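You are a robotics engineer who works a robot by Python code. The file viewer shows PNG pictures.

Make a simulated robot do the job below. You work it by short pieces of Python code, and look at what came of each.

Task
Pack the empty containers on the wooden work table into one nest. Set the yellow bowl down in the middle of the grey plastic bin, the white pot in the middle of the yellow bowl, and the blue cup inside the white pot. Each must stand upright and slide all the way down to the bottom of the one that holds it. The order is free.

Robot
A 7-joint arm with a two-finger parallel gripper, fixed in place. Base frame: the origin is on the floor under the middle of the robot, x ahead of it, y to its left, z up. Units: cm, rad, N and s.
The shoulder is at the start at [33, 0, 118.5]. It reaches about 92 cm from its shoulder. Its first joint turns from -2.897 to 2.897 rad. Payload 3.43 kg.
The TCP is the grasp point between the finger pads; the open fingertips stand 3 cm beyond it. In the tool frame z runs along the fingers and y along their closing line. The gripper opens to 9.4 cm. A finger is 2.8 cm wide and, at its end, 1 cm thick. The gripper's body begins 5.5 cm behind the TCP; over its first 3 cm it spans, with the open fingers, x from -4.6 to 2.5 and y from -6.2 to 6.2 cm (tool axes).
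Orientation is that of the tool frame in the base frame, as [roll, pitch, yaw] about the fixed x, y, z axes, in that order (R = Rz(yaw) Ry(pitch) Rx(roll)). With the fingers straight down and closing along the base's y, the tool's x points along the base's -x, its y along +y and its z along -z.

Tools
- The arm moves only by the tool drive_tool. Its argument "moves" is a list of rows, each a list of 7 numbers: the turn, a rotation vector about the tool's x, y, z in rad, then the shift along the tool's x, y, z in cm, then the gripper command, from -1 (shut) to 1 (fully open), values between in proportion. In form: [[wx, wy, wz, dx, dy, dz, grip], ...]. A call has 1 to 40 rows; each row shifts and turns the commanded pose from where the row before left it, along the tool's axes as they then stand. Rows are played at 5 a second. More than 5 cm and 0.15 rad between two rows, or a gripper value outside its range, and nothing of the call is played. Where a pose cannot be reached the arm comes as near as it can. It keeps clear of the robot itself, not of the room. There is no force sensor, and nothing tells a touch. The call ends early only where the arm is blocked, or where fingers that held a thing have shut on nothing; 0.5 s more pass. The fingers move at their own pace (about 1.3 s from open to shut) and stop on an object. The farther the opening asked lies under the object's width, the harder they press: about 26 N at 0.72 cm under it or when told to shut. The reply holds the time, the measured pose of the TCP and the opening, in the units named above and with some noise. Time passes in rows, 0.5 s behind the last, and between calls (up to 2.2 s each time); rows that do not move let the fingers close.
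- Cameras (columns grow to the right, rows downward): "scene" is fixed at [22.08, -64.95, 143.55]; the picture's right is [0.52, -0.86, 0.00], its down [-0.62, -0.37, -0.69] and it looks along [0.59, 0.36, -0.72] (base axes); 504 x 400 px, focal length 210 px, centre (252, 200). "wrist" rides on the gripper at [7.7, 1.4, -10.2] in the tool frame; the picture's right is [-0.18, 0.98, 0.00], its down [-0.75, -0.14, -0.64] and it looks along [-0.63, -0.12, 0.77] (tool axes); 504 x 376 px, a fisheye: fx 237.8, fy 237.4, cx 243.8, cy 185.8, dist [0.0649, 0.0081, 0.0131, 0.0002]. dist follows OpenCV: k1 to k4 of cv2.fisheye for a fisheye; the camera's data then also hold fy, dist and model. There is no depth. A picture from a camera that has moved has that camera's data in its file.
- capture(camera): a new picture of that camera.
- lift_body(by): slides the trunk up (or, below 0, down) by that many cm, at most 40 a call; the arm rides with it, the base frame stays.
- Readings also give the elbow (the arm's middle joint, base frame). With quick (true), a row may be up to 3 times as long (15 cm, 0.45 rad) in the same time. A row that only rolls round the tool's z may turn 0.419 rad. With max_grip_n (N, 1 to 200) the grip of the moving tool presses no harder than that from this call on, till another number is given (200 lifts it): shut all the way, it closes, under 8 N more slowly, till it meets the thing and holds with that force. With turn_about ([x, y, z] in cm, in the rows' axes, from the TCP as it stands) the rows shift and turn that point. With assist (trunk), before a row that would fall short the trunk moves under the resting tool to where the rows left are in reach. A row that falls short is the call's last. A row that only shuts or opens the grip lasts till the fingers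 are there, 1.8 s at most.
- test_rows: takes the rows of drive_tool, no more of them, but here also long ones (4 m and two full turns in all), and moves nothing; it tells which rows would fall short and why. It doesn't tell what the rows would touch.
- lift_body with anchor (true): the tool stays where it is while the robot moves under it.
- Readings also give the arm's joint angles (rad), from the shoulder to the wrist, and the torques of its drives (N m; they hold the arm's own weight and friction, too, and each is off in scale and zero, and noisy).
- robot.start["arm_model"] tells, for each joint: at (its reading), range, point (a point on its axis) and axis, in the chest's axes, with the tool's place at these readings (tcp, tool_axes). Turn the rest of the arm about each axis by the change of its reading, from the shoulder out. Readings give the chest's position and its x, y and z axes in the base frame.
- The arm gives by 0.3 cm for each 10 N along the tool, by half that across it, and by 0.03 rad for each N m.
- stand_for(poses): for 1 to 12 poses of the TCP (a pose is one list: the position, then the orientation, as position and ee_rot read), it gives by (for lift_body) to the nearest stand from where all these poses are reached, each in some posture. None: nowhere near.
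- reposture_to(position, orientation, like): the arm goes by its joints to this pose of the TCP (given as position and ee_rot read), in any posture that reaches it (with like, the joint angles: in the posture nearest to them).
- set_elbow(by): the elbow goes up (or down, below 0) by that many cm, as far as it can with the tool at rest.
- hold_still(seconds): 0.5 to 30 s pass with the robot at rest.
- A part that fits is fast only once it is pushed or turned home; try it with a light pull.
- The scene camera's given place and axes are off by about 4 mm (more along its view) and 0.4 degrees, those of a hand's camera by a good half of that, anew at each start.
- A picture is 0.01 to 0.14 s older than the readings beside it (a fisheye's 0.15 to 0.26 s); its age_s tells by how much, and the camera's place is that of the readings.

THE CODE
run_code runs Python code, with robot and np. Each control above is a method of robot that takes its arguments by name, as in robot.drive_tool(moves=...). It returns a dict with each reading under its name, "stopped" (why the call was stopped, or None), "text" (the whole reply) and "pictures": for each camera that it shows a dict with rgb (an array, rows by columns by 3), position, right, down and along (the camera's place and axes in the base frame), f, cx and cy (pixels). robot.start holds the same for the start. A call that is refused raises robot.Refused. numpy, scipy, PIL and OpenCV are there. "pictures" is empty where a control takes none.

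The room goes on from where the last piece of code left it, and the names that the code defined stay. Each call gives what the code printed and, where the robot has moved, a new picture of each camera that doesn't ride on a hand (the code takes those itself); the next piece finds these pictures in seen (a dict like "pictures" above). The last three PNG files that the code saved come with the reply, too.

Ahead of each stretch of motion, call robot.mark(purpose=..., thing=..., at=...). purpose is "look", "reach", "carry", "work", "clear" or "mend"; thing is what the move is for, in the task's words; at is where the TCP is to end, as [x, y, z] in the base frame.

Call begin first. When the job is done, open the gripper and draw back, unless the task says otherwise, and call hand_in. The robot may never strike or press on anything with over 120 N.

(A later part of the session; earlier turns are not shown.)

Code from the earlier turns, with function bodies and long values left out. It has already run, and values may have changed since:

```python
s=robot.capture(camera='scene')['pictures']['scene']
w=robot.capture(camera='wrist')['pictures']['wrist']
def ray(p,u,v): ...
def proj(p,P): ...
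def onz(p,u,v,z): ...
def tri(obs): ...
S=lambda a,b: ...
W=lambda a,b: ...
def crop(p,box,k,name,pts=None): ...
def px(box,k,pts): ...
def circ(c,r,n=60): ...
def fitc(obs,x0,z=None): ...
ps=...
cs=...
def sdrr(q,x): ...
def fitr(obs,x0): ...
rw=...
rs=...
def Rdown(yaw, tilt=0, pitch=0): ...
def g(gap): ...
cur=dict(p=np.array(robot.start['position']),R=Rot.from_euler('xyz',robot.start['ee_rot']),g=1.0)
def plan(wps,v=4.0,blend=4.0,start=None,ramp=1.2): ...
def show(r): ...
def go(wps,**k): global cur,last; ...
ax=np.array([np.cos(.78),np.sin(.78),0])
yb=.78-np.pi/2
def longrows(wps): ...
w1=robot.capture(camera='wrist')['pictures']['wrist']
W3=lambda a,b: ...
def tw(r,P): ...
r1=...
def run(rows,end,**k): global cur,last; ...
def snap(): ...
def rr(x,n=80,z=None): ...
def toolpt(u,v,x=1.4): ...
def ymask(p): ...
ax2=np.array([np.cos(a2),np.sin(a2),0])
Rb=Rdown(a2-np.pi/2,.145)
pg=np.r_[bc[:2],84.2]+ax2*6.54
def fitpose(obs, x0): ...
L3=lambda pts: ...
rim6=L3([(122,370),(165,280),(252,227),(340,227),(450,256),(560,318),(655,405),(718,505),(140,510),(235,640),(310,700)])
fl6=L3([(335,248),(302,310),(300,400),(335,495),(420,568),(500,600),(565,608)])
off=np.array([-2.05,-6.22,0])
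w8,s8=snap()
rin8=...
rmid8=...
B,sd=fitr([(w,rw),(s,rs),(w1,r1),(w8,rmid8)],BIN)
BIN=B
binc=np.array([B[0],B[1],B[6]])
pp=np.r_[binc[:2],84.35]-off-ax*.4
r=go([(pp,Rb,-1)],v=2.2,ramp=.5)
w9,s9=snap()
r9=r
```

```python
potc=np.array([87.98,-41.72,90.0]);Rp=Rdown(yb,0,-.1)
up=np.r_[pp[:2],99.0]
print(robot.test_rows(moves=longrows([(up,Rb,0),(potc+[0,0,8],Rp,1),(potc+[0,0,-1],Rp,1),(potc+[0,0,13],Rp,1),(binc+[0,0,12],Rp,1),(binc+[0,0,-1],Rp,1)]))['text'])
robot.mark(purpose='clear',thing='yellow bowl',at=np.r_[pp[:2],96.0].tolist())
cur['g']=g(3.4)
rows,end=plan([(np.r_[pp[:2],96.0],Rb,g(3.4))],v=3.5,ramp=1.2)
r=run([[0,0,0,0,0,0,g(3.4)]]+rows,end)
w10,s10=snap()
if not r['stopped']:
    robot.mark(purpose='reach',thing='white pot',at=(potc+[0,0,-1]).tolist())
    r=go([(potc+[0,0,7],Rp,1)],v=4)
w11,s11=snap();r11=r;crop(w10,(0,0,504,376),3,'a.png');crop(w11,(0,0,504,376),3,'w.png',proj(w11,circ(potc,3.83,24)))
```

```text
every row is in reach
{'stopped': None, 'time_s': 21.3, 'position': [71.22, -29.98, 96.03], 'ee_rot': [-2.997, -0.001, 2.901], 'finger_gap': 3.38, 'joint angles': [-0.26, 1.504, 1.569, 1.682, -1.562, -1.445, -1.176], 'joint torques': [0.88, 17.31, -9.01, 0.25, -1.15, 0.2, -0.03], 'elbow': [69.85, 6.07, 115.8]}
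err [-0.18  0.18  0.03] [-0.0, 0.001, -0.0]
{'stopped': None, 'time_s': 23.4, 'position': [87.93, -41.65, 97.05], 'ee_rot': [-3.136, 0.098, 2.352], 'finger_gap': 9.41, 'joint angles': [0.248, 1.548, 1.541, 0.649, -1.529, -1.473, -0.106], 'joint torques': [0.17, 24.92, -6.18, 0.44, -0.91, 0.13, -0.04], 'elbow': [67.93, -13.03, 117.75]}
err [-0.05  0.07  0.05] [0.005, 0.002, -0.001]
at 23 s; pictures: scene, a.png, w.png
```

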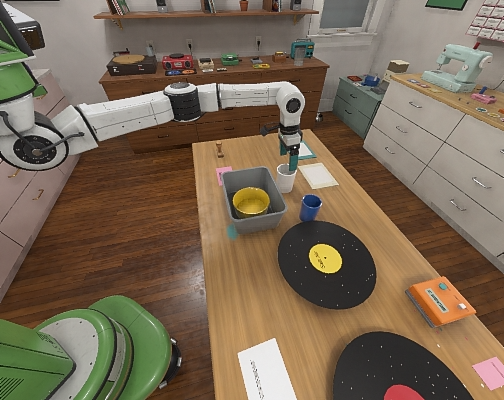

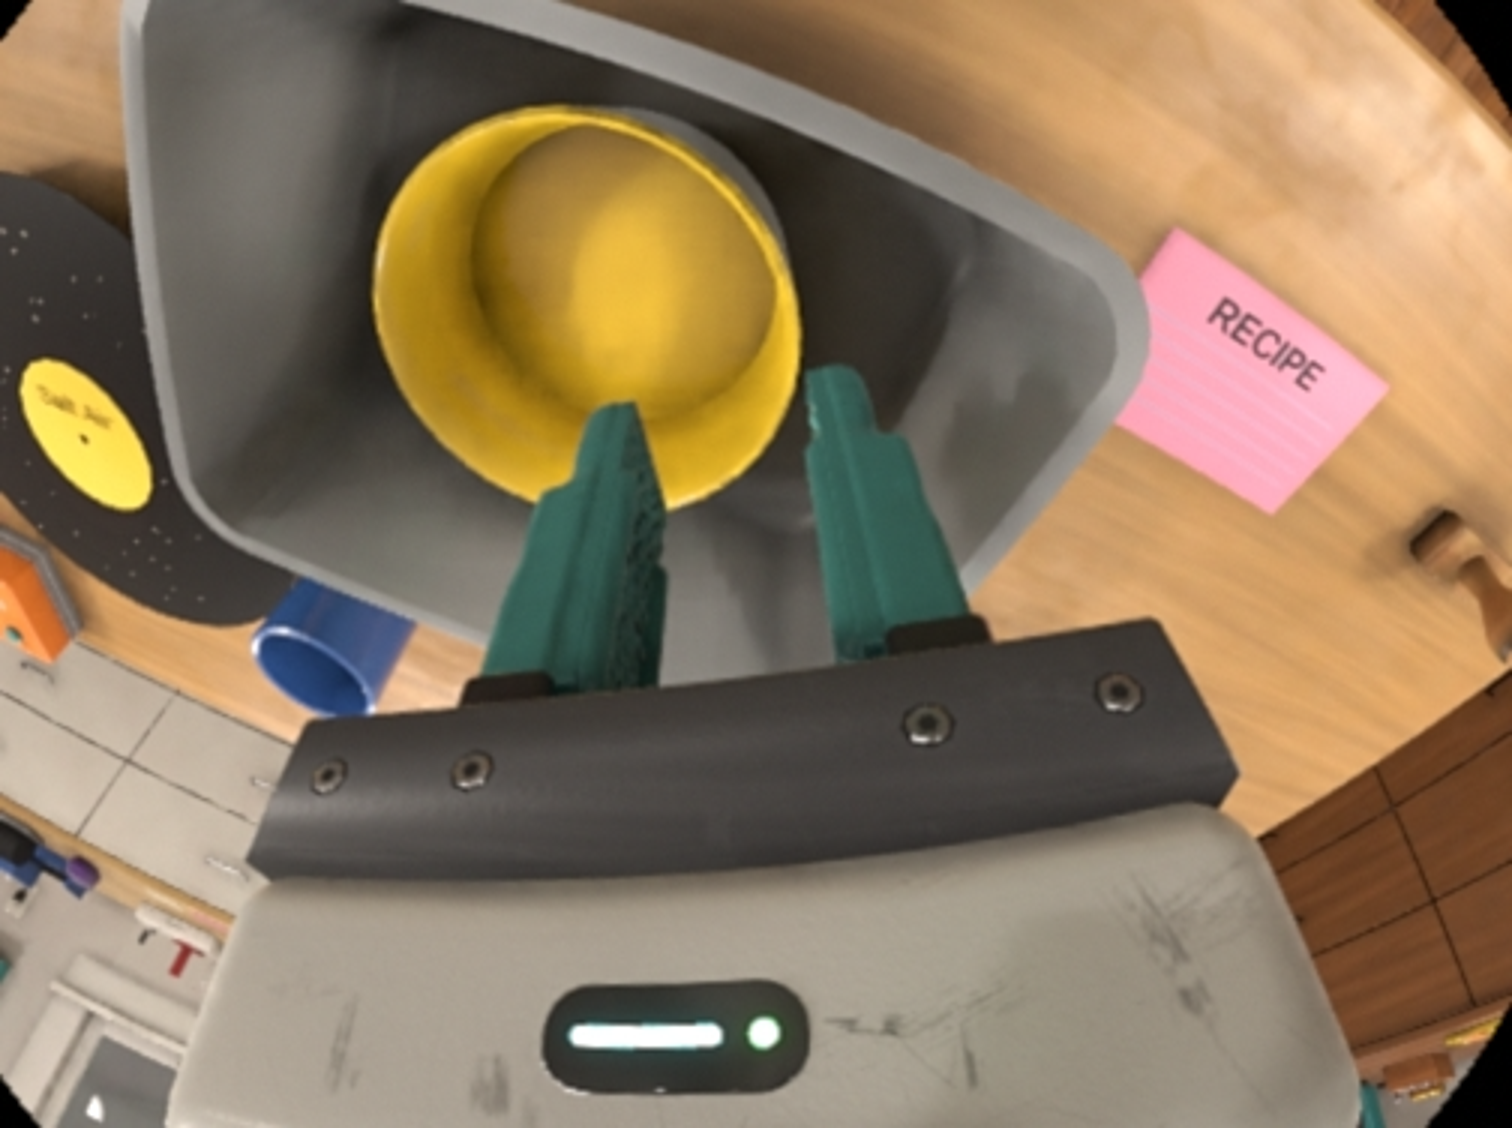

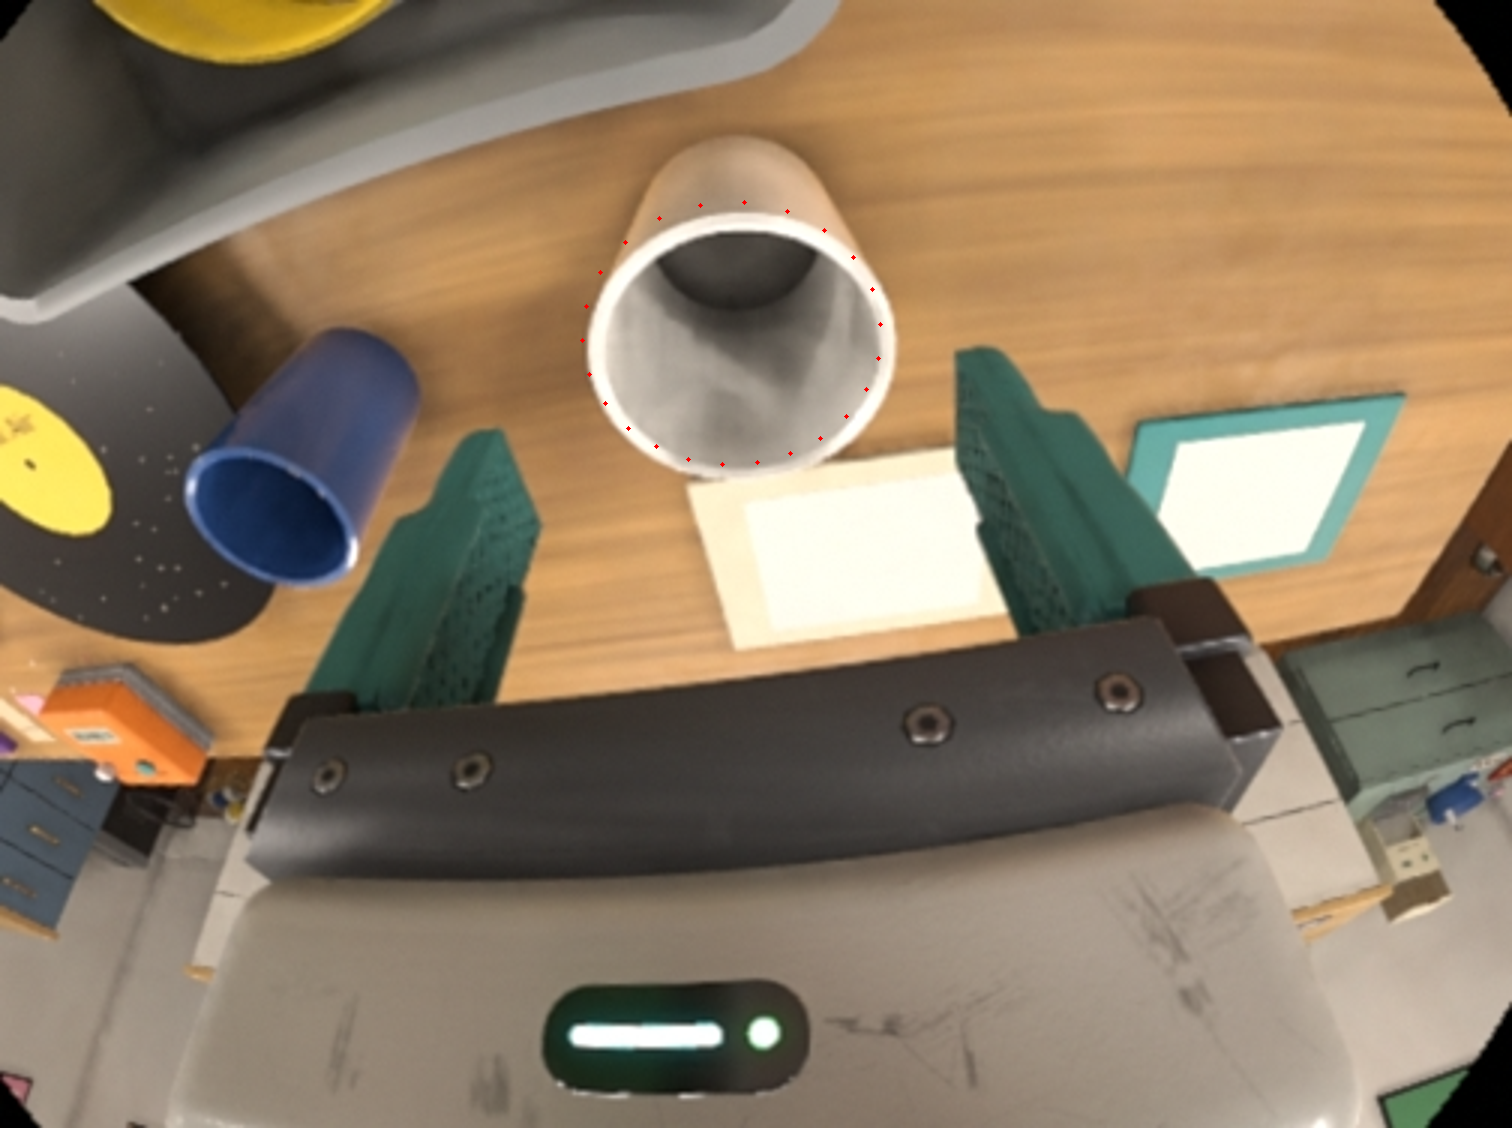

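```python
w12,s12=snap();print(w11['age_s'],w12['age_s'])
crop(w12,(185,35,315,170),9,'a.png');crop(w12,(50,100,155,205),11,'b.png');crop(s12,(225,150,335,235),12,'c.png')
```

```text
0.238 0.238
at 23 s; pictures: a.png, b.png, c.png
```

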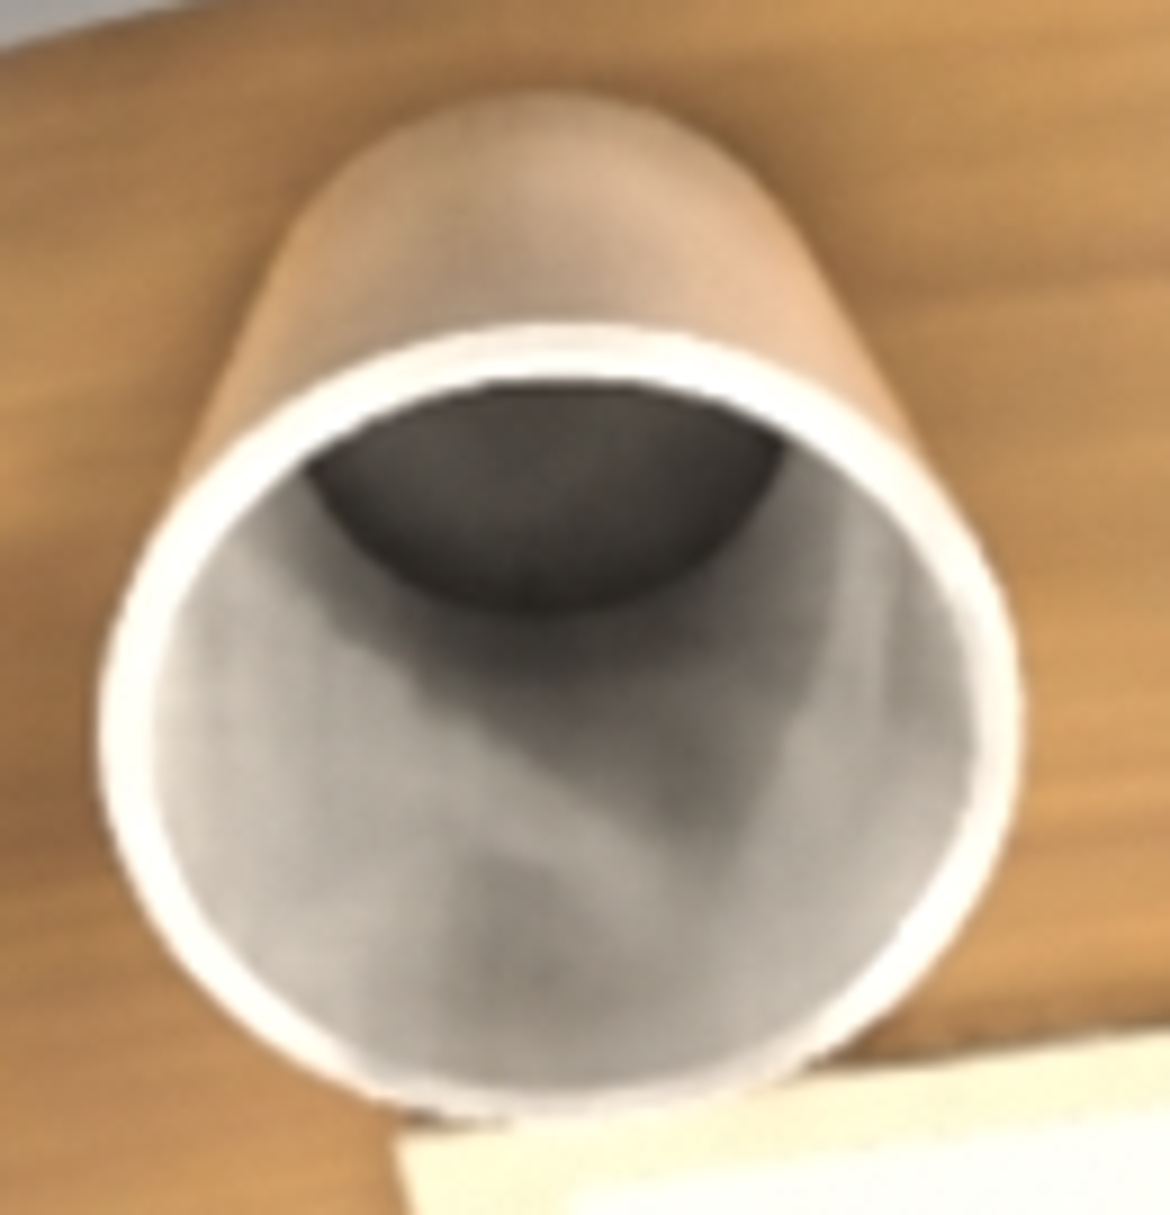

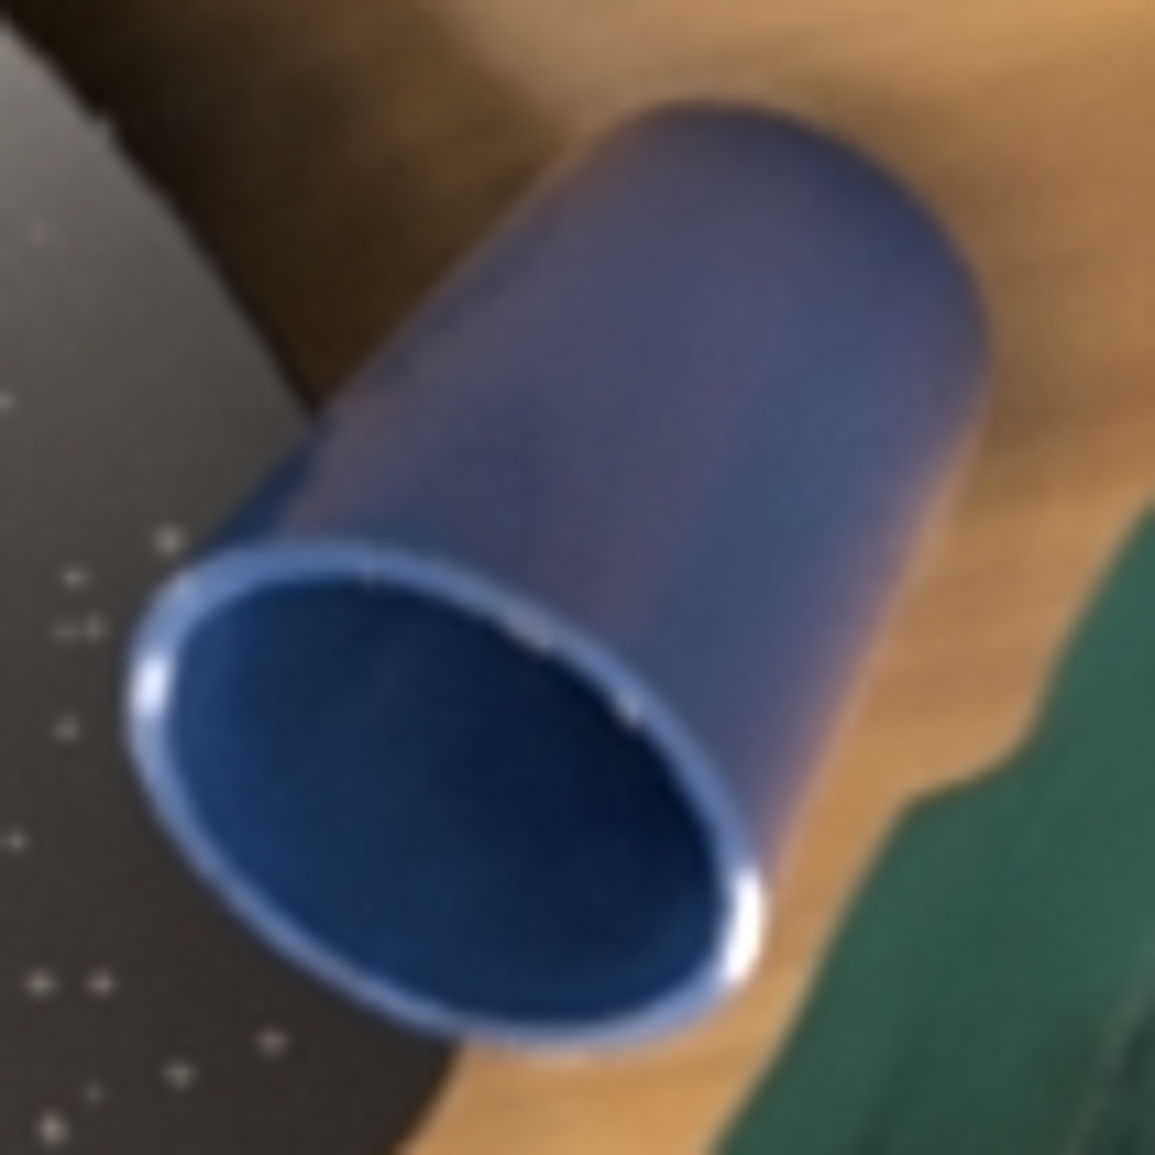

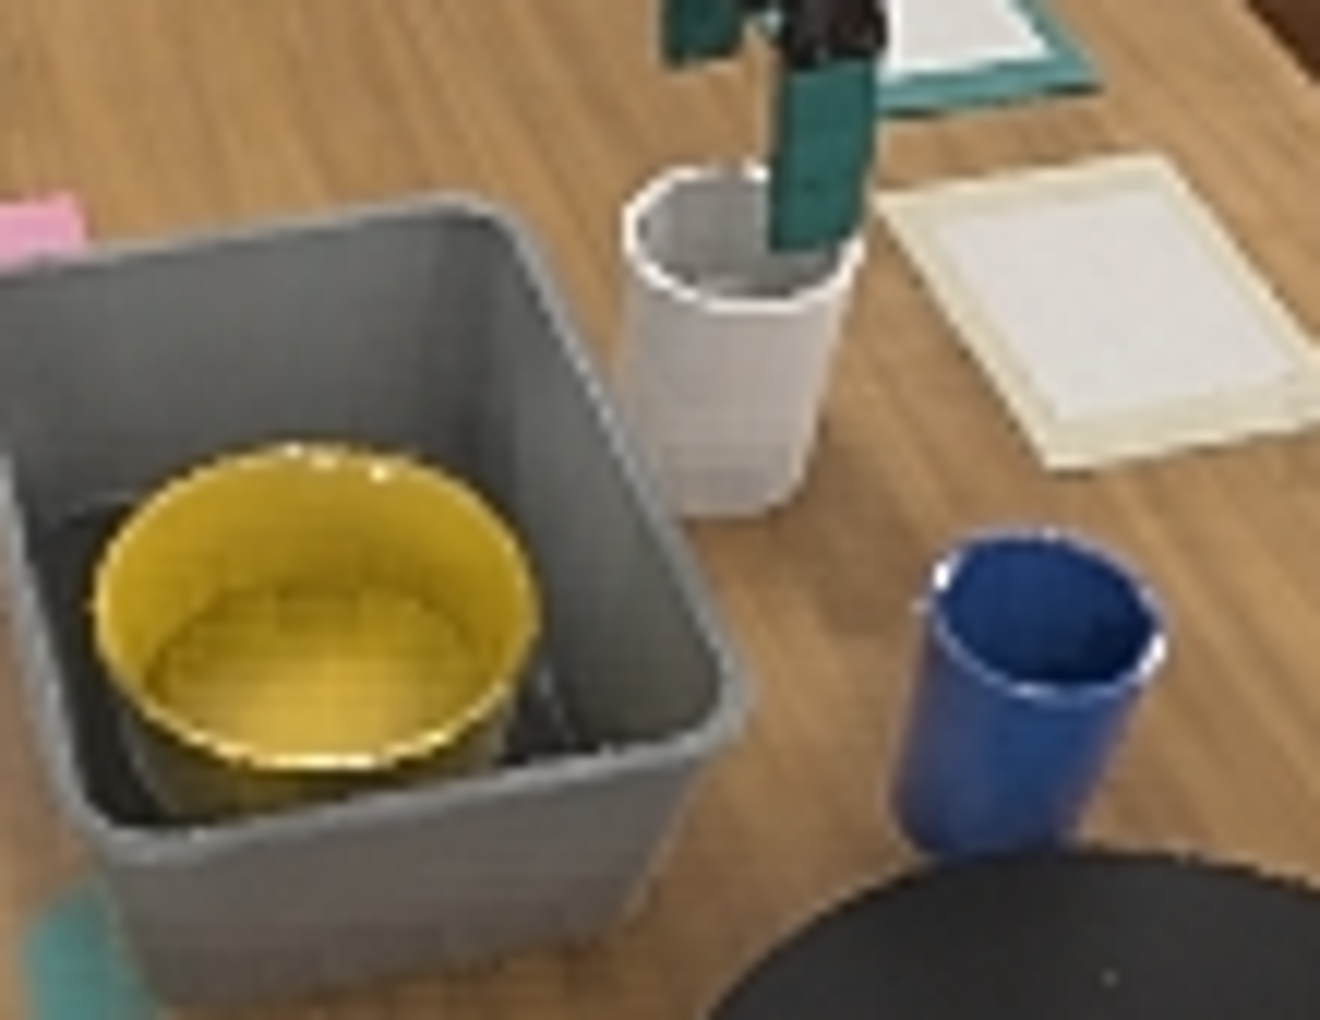

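```python
A_=lambda p:px((185,35),9,p);B_=lambda p:px((50,100),11,p)
pm=A_([(560,351),(740,378),(900,485),(985,620),(995,770),(930,930),(780,1060),(560,1103),(350,1065),(200,940),(128,760),(155,580),(270,445),(420,372)])
po=A_([(560,323),(750,350),(980,535),(1024,720),(985,890),(880,1020),(300,1067),(170,945),(100,760),(125,590)])
pi_=A_([(560,380),(720,402),(870,492),(962,640),(972,770),(900,925),(760,1045),(560,1088),(360,1047),(220,925),(155,760),(180,600),(300,465),(430,398)])
pf=A_([(310,475),(370,560),(460,606),(550,614),(660,587),(740,525),(785,450)])
pbo=A_([(330,190),(420,120),(545,90),(660,112),(750,180)])
cm=B_([(150,690),(190,597),(290,558),(400,570),(530,625),(635,710),(715,820),(745,910),(715,990),(620,1033),(500,1033),(380,995),(260,915),(175,800)])
co=B_([(128,700),(145,610),(290,540),(420,553),(560,620),(690,745),(765,910),(730,1000),(620,1050),(400,1020),(250,930),(160,810)])
cbo=B_([(630,118),(700,97),(800,115),(900,180),(970,270),(993,350)])
dirv=(potc+[0,0,7]-np.r_[pp[:2],96.]);dirv/=np.linalg.norm(dirv)
c10=L3([(258,648),(285,632),(325,650),(360,682),(372,706),(320,712),(280,685)])
for lag in(0,.2,.4):
    q=dict(w12);q['position']=w12['position']-dirv*lag
    P_,sd=fitc([(s,ps),(q,pm)],[88,-42,4,90]);C_,sd2=fitc([(s,cs),(q,cm)],[77,-56,3,90])
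    print('lag',lag,'pot',P_,round(sd,3),'cup',C_,round(sd2,3))
    print('  pot mid',fitc([(q,pm)],P_,P_[3])[0],'out',fitc([(q,po)],P_,P_[3])[0],'in',fitc([(q,pi_)],P_,P_[3])[0])
    print('  floor',[(z,fitc([(q,pf)],P_,z)[0]) for z in(80.4,80.8,81.2)],'base',[round(float(np.linalg.norm(onz(q,*u,80.2)[:2]-P_[:2])),2) for u in pbo])
    print('  cup mid',fitc([(q,cm)],C_,C_[3])[0],'out',fitc([(q,co)],C_,C_[3])[0],'base',[(z,fitc([(q,cbo)],C_,z)[0]) for z in(79.9,80.2,80.5)])
b10=L3([(380,300),(400,200),(470,130),(560,112),(660,138),(740,205),(790,300),(785,410),(735,475),(670,507),(520,495),(430,425)])
bs12=px((225,150),12,[(300,453),(430,470),(520,560),(525,650),(440,740),(330,762),(200,735),(110,650),(110,560),(190,485)])
print(fitc([(w10,b10)],[69,-36,7,86],86.05),fitc([(s,bs12)],[69,-36,7,86],86.05),np.array(r9['position'])+off)
```

```text
lag 0 pot [ 88.38 -41.85   3.82  89.82] 0.166 cup [ 77.6  -56.77   3.29  88.93] 0.159
  pot mid [ 88.52 -41.99   3.83] out [ 88.55 -42.02   4.09] in [ 88.53 -41.98   3.59]
  floor [(80.4, array([ 88.42, -41.95,   3.14])), (80.8, array([ 88.33, -41.83,   3.09])), (81.2, array([ 88.25, -41.72,   3.05]))] base [3.49, 3.54, 3.58, 3.59, 3.51]
  cup mid [ 77.74 -56.89   3.29] out [ 77.73 -56.91   3.55] base [(79.9, array([ 77.76, -56.73,   3.05])), (80.2, array([ 77.81, -56.47,   3.02])), (80.5, array([ 77.87, -56.22,   2.99]))]
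lag 0.2 pot [ 88.27 -41.78   3.81  89.85] 0.098 cup [ 77.51 -56.69   3.29  88.94] 0.093
  pot mid [ 88.34 -41.85   3.82] out [ 88.37 -41.88   4.08] in [ 88.35 -41.85   3.58]
  floor [(80.4, array([ 88.25, -41.83,   3.14])), (80.8, array([ 88.17, -41.72,   3.09])), (81.2, array([ 88.08, -41.6 ,   3.04]))] base [3.54, 3.61, 3.65, 3.65, 3.55]
  cup mid [ 77.58 -56.75   3.28] out [ 77.57 -56.77   3.54] base [(79.9, array([ 77.59, -56.6 ,   3.05])), (80.2, array([ 77.65, -56.35,   3.02])), (80.5, array([ 77.71, -56.1 ,   2.98]))]
lag 0.4 pot [ 88.15 -41.71   3.81  89.88] 0.042 cup [ 77.42 -56.61   3.29  88.95] 0.044
  pot mid [ 88.17 -41.72   3.81] out [ 88.19 -41.75   4.07] in [ 88.17 -41.72   3.57]
  floor [(80.4, array([ 88.09, -41.72,   3.14])), (80.8, array([ 88.  , -41.6 ,   3.09])), (81.2, array([ 87.92, -41.48,   3.04]))] base [3.6, 3.67, 3.71, 3.7, 3.58]
  cup mid [ 77.43 -56.62   3.28] out [ 77.41 -56.63   3.54] base [(79.9, array([ 77.43, -56.48,   3.05])), (80.2, array([ 77.49, -56.23,   3.02])), (80.5, array([ 77.55, -55.98,   2.98]))]
(array([ 69.49, -36.33,   6.99]), np.float64(0.05936709816609669)) (array([ 69.07, -36.24,   6.8 ]), np.float64(0.09563563835788441)) [ 69.23 -36.32  84.61]
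at 23 s; pictures: none, as the robot has not moved
```

```python
potc=np.array([88.17,-41.72,89.9]);zp=Rp.as_matrix()[:,2];pgp=potc+zp*1.0
robot.mark(purpose='reach',thing='white pot',at=pgp.tolist())
rows,end=plan([(pgp,Rp,1)],v=2.5,ramp=.8)
r=run(rows+[[0,0,0,0,0,0,-1]],end)
w13,s13=snap();r13=r;crop(w13,(0,0,504,376),3,'w.png',proj(w13,np.r_[circ(potc,3.82,24),circ([77.42,-56.6,88.95],3.29,24)]))
```

```text
{'stopped': None, 'time_s': 26.3, 'position': [88.19, -41.67, 88.85], 'ee_rot': [3.142, 0.097, 2.353], 'finger_gap': 8.01, 'joint angles': [0.284, 1.443, 1.6, 0.564, -1.52, -1.351, -0.065], 'joint torques': [1.24, 25.7, -6.12, 0.21, -1.19, 0.21, 0.07], 'elbow': [67.39, -13.86, 113.84]}
err [-0.05  0.12 -0.05] [0.0, 0.003, -0.002]
at 26 s; pictures: scene, w.png
```

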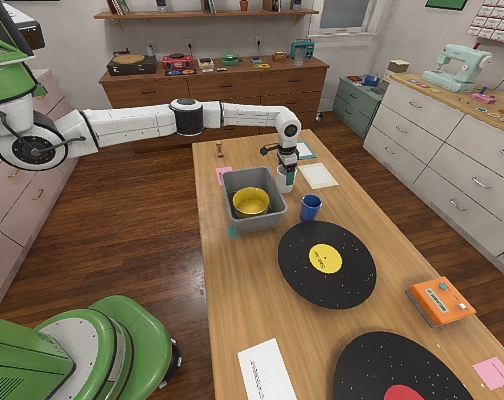

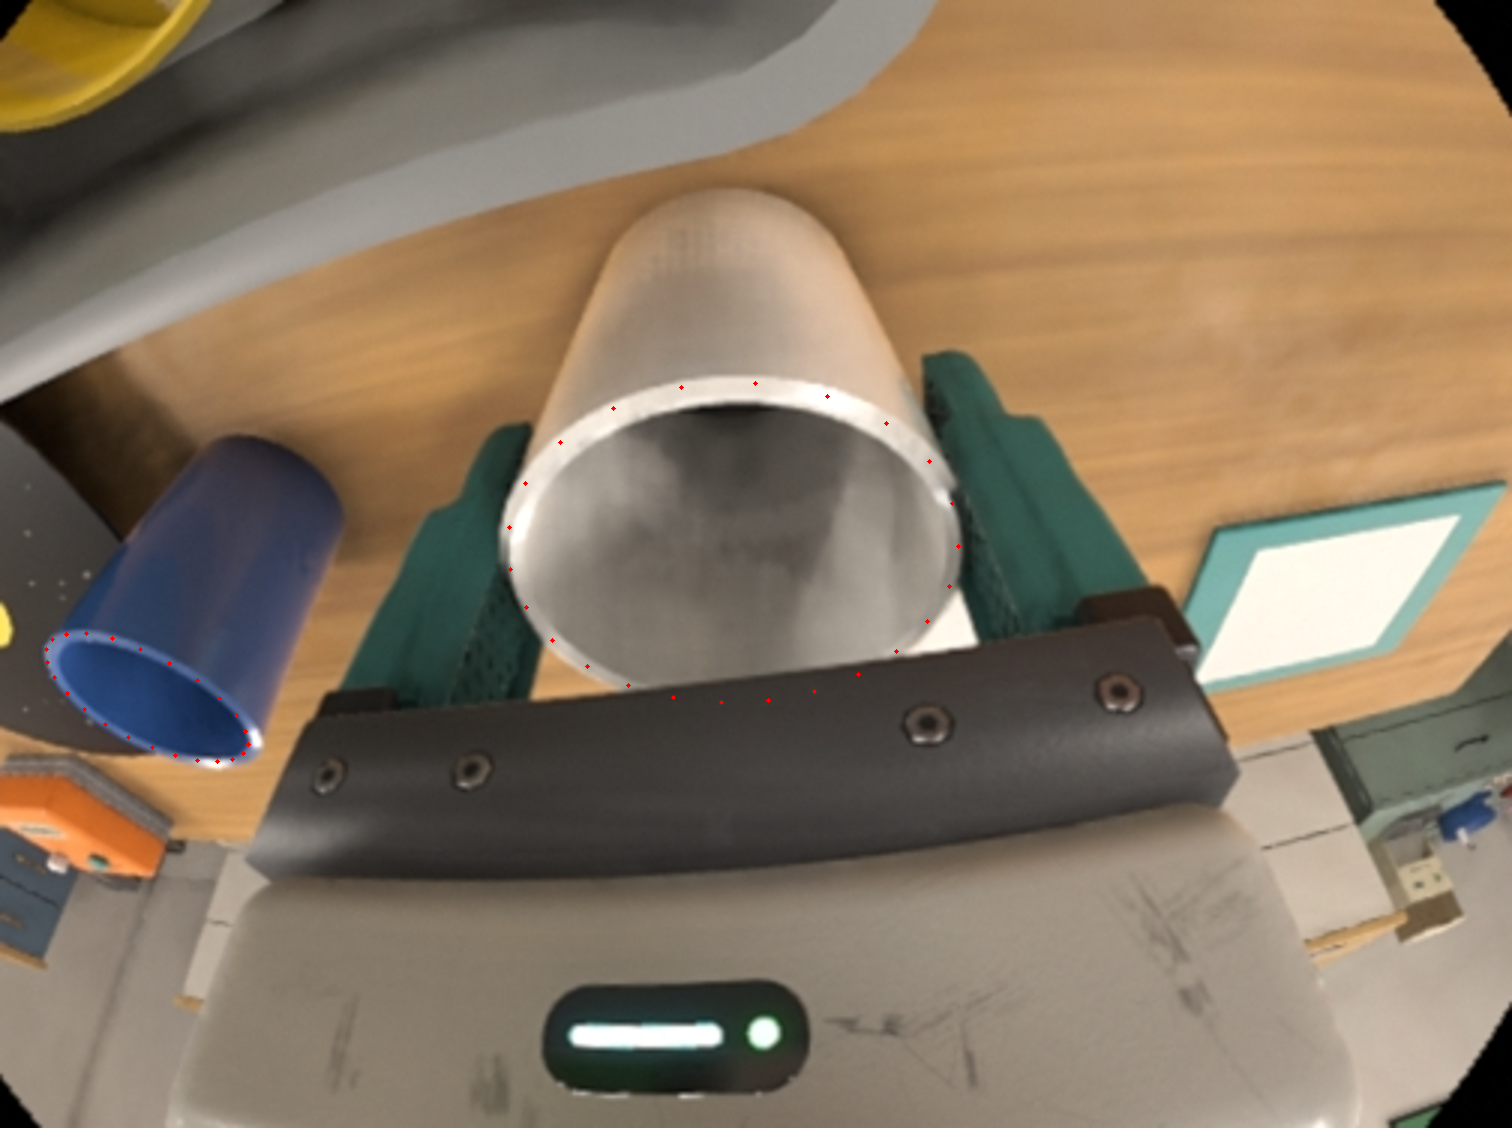

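```python
bowlc=np.array([69.27,-36.3]);ppp=np.r_[bowlc+(pgp-potc)[:2],89.7]
def soft(rows):
    l=np.array(rows[-1][:6]);return rows[:-1]+[[*map(float,l*.8),rows[-1][6]],[*map(float,l*.2),rows[-1][6]]]
robot.mark(purpose='carry',thing='white pot',at=ppp.tolist())
rows,end=plan([(pgp+[0,0,13.7],Rp,-1),(np.r_[ppp[:2],102.6],Rp,-1),(ppp+[0,0,2.5],Rp,-1)],v=3,ramp=.6,blend=6)
r=run(soft(rows),end)
w14,s14=snap();r14=r;crop(w14,(0,0,504,376),3,'w.png',proj(w14,np.r_[circ(potc-np.array(r13['position'])+np.array(r['position']),3.82,24),circ([*bowlc,86.05],6.82,40)]));crop(s14,(190,110,350,270),6,'s.png')
```

```text
{'stopped': None, 'time_s': 30.6, 'position': [69.26, -36.23, 92.26], 'ee_rot': [3.142, 0.097, 2.353], 'finger_gap': 8.01, 'joint angles': [-0.044, 1.517, 1.658, 1.599, -1.447, -1.415, -0.78], 'joint torques': [0.95, 18.76, -10.46, 0.15, -1.0, 0.19, 0.0], 'elbow': [70.12, -1.83, 116.08]}
err [-0.08  0.14  0.06] [0.0, 0.003, -0.002]
at 31 s; pictures: scene, w.png, s.png
```

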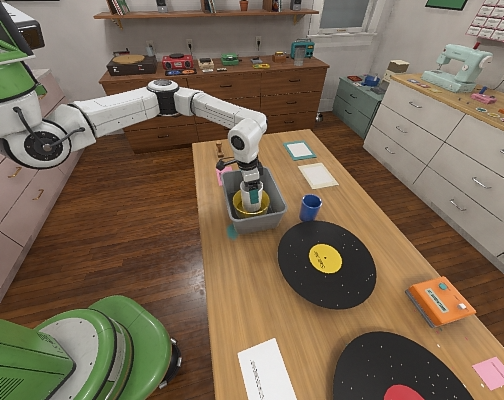

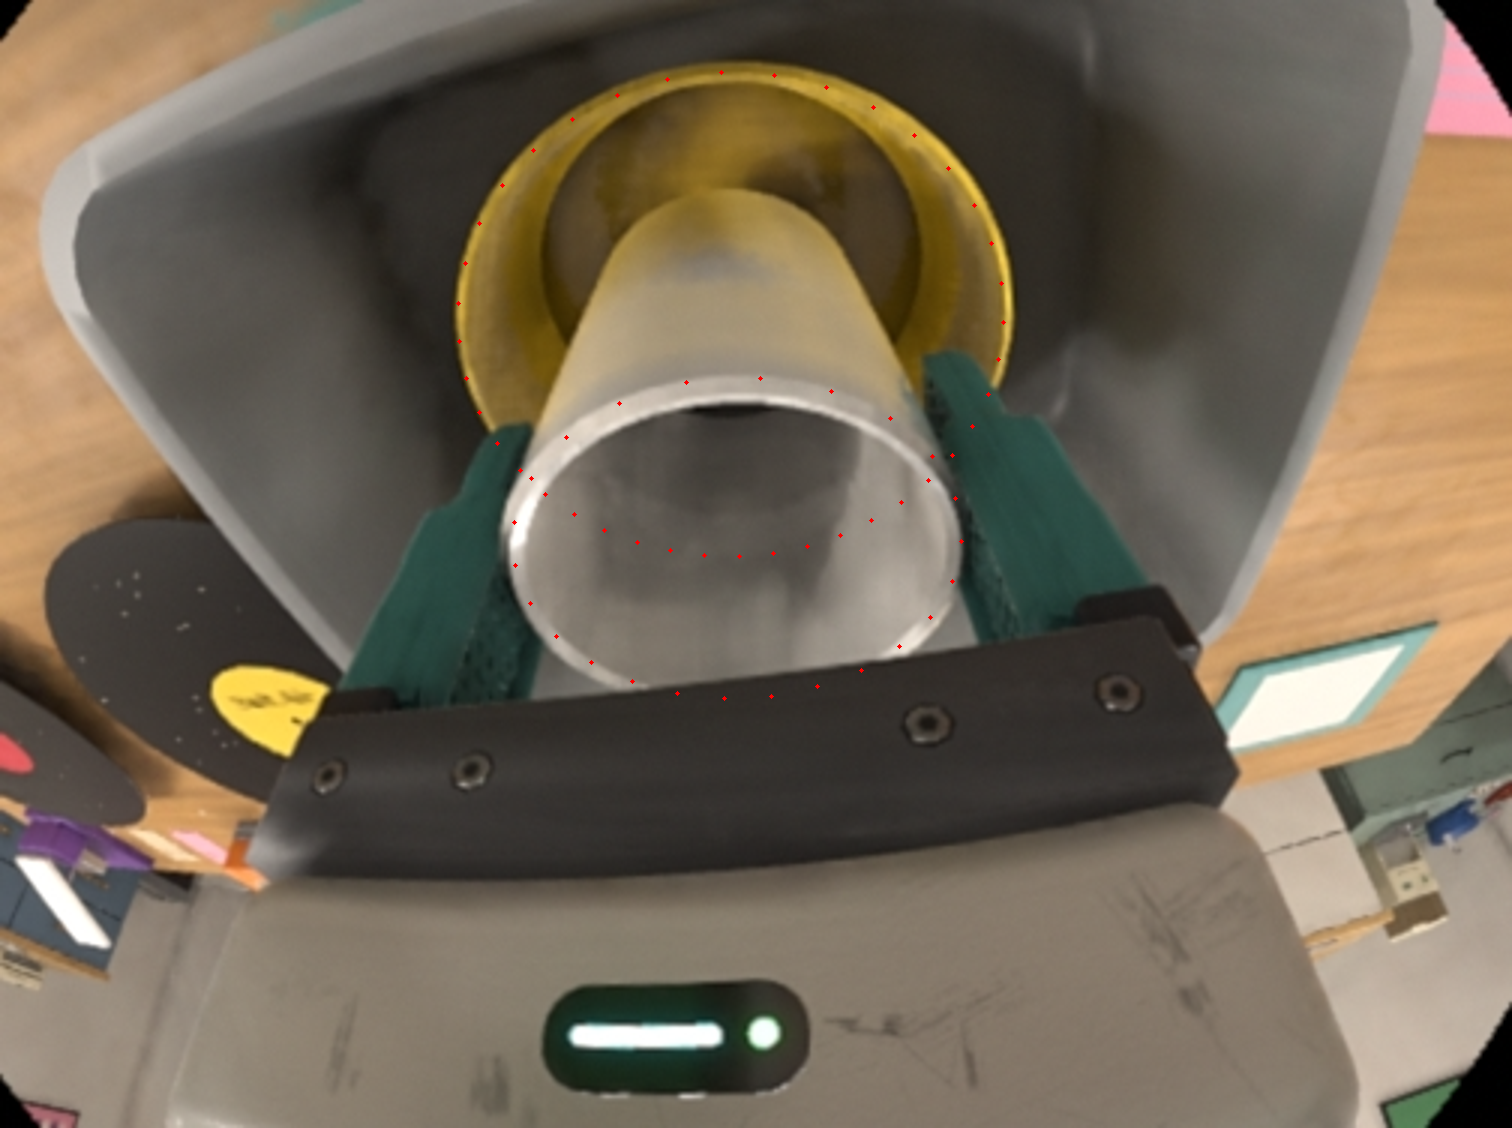

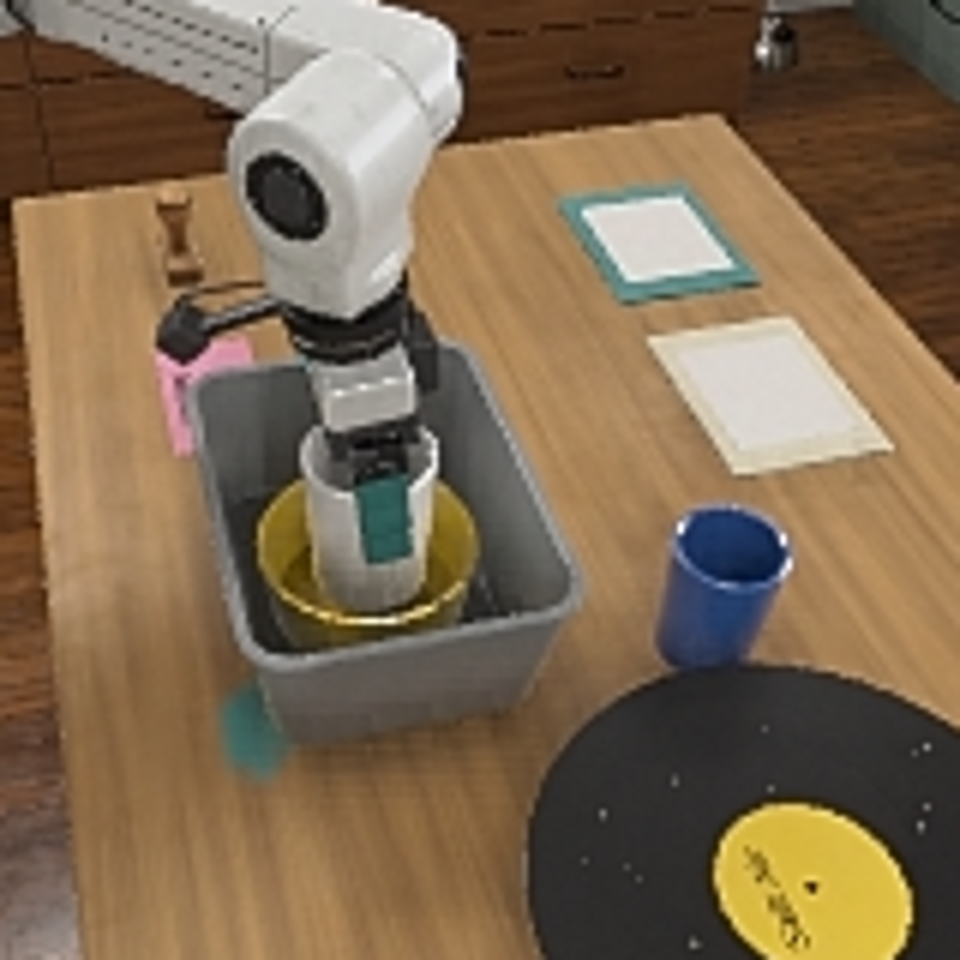

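```python
ppp=np.r_[ppp[:2]+[.05,0],89.55]
robot.mark(purpose='carry',thing='white pot',at=ppp.tolist())
rows,end=plan([(ppp,Rp,-1)],v=1.2,ramp=.5)
r=run(soft(rows),end)
w15,s15=snap();r15=r;crop(w15,(0,0,504,376),3,'w.png',proj(w15,np.r_[circ(potc-np.array(r13['position'])+np.array(r['position']),3.82,24),circ([*bowlc,86.05],6.82,40)]))
c13=L3([(55,660),(75,638),(120,643),(175,670),(225,708),(256,742),(218,762),(160,748),(105,720),(68,688)])
print(fitc([(s,cs),(w13,c13)],[77,-56,3,89]))
q=dict(w12);q['position']=w12['position']-dirv*.42
print(fitc([(s,cs),(w13,c13),(q,cm)],[77,-56,3,89]))
```

```text
{'stopped': None, 'time_s': 31.8, 'position': [69.27, -36.39, 89.67], 'ee_rot': [3.14, 0.097, 2.353], 'finger_gap': 8.01, 'joint angles': [-0.04, 1.475, 1.682, 1.581, -1.405, -1.391, -0.773], 'joint torques': [1.8, 16.86, -8.87, 0.51, -0.89, 0.26, -0.05], 'elbow': [69.74, -2.38, 114.35]}
err [-0.12 -0.02  0.12] [-0.002, 0.003, -0.002]
(array([ 77.51, -56.65,   3.23,  88.91]), np.float64(0.12771805563071031))
(array([ 77.47, -56.64,   3.25,  88.92]), np.float64(0.1123031341712397))
at 32 s; pictures: scene, w.png
```

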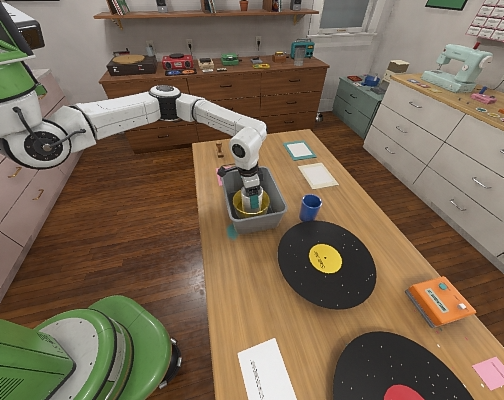

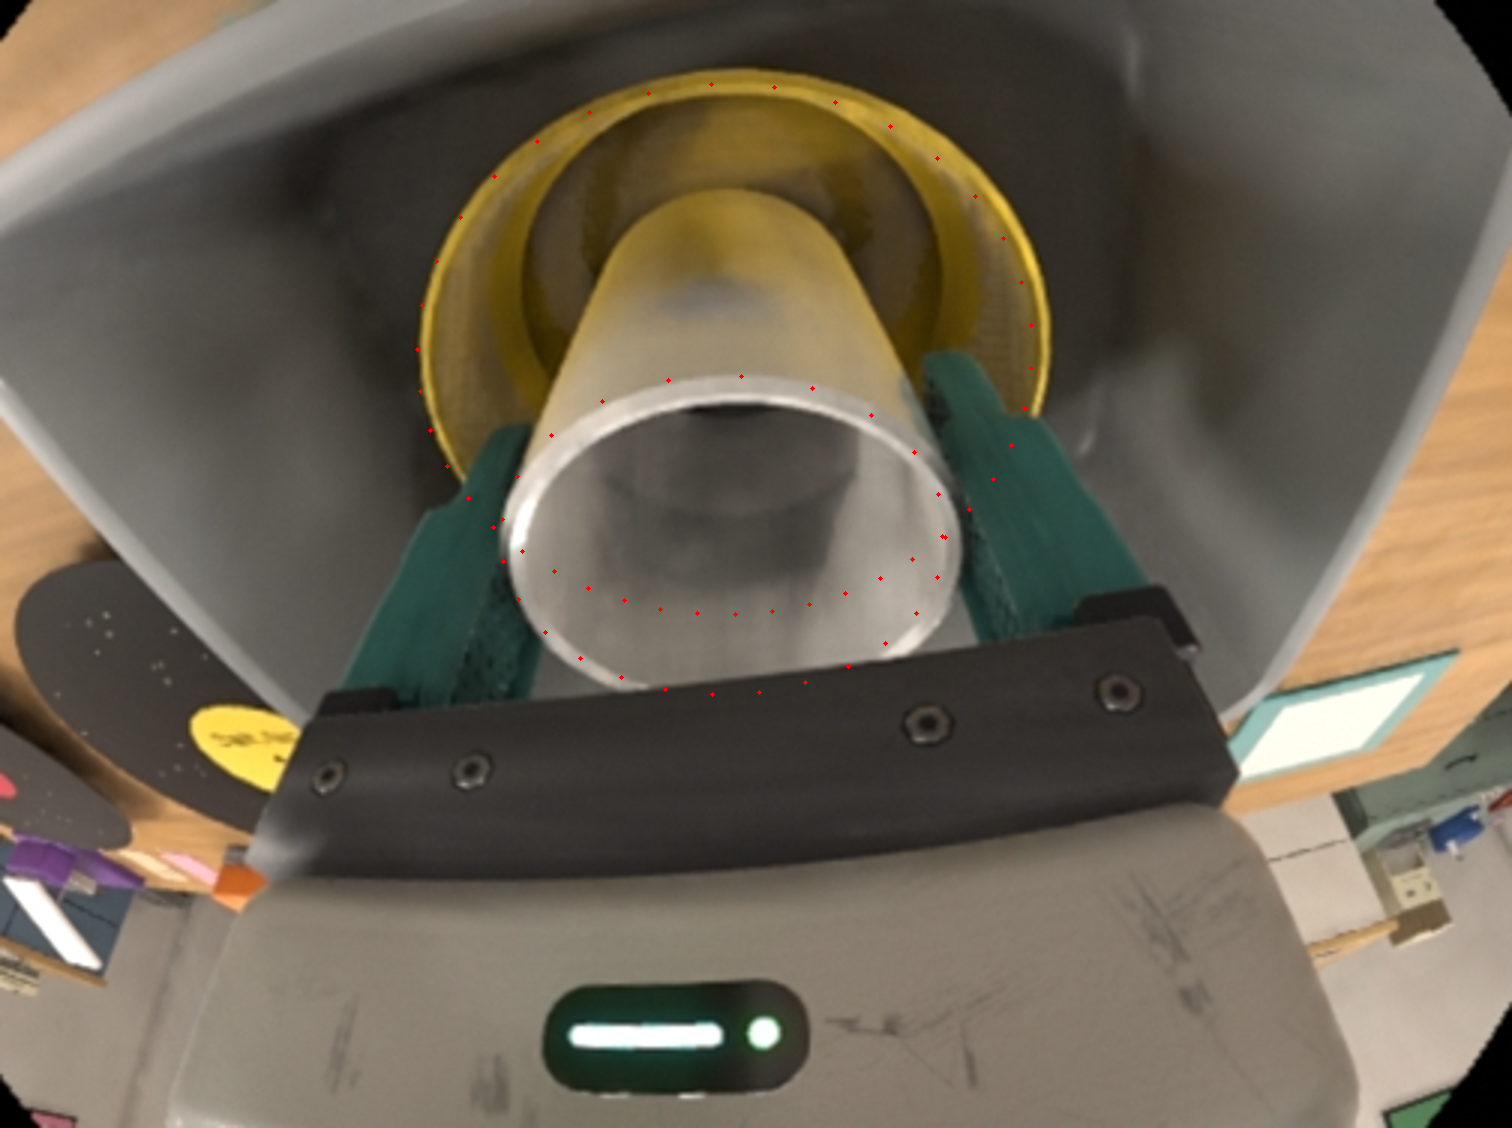

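```python
cupc=np.array([77.46,-56.63,88.93]);Rc=Rdown(yb,0,-.14);zc=Rc.as_matrix()[:,2];pgc=cupc-zc*1.85
up=np.r_[ppp[:2],96.0]
t=robot.test_rows(moves=longrows([(up,Rp,1),(pgc+[0,0,5],Rc,1),(pgc,Rc,1),(pgc+[0,0,7],Rc,1),(pgc+[0,0,14],Rc,1),(up+[0,0,8],Rc,1),(up-[0,0,3],Rc,1)]))['text'];print(t)
if t.startswith('every'):
    robot.mark(purpose='clear',thing='white pot',at=up.tolist())
    cur['g']=1.
    rows,end=plan([(up,Rp,1)],v=3,ramp=1.1)
    r=run([[0,0,0,0,0,0,1]]+soft(rows),end);w16,s16=snap();r16=r
    if not r['stopped']:
        robot.mark(purpose='reach',thing='blue cup',at=pgc.tolist())
        rows,end=plan([(np.r_[pgc[:2],97.],Rc,g(8.8)),(pgc+[0,0,2.8],Rc,g(8.8))],v=4,ramp=1.1,blend=3)
        r=run(soft(rows),end)
    w17,s17=snap();r17=r
    crop(w16,(130,10,360,200),6,'a.png',proj(w16,circ([69.27,-36.3,90.72],3.82,24)));crop(w17,(150,40,350,220),7,'w.png',proj(w17,circ(cupc,3.28,24)))
```

```text
every row is in reach
{'stopped': None, 'time_s': 33.8, 'position': [69.17, -36.34, 96.05], 'ee_rot': [3.142, 0.097, 2.353], 'finger_gap': 9.4, 'joint angles': [-0.047, 1.58, 1.613, 1.611, -1.51, -1.459, -0.778], 'joint torques': [0.97, 18.45, -9.67, -0.24, -0.99, 0.05, 0.05], 'elbow': [70.17, -2.03, 118.35]}
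err [-0.22  0.03  0.05] [0.0, 0.003, -0.002]
{'stopped': None, 'time_s': 36.3, 'position': [77.16, -56.39, 93.56], 'ee_rot': [3.138, 0.134, 2.354], 'finger_gap': 8.7, 'joint angles': [0.621, 1.504, 1.534, 0.422, -1.473, -1.395, -0.258], 'joint torques': [0.92, 24.92, -4.95, 0.13, -0.89, 0.37, 0.03], 'elbow': [60.76, -24.82, 115.82]}
err [-0.12  0.06 -0.  ] [-0.004, 0.006, -0.003]
at 36 s; pictures: scene, a.png, w.png
```

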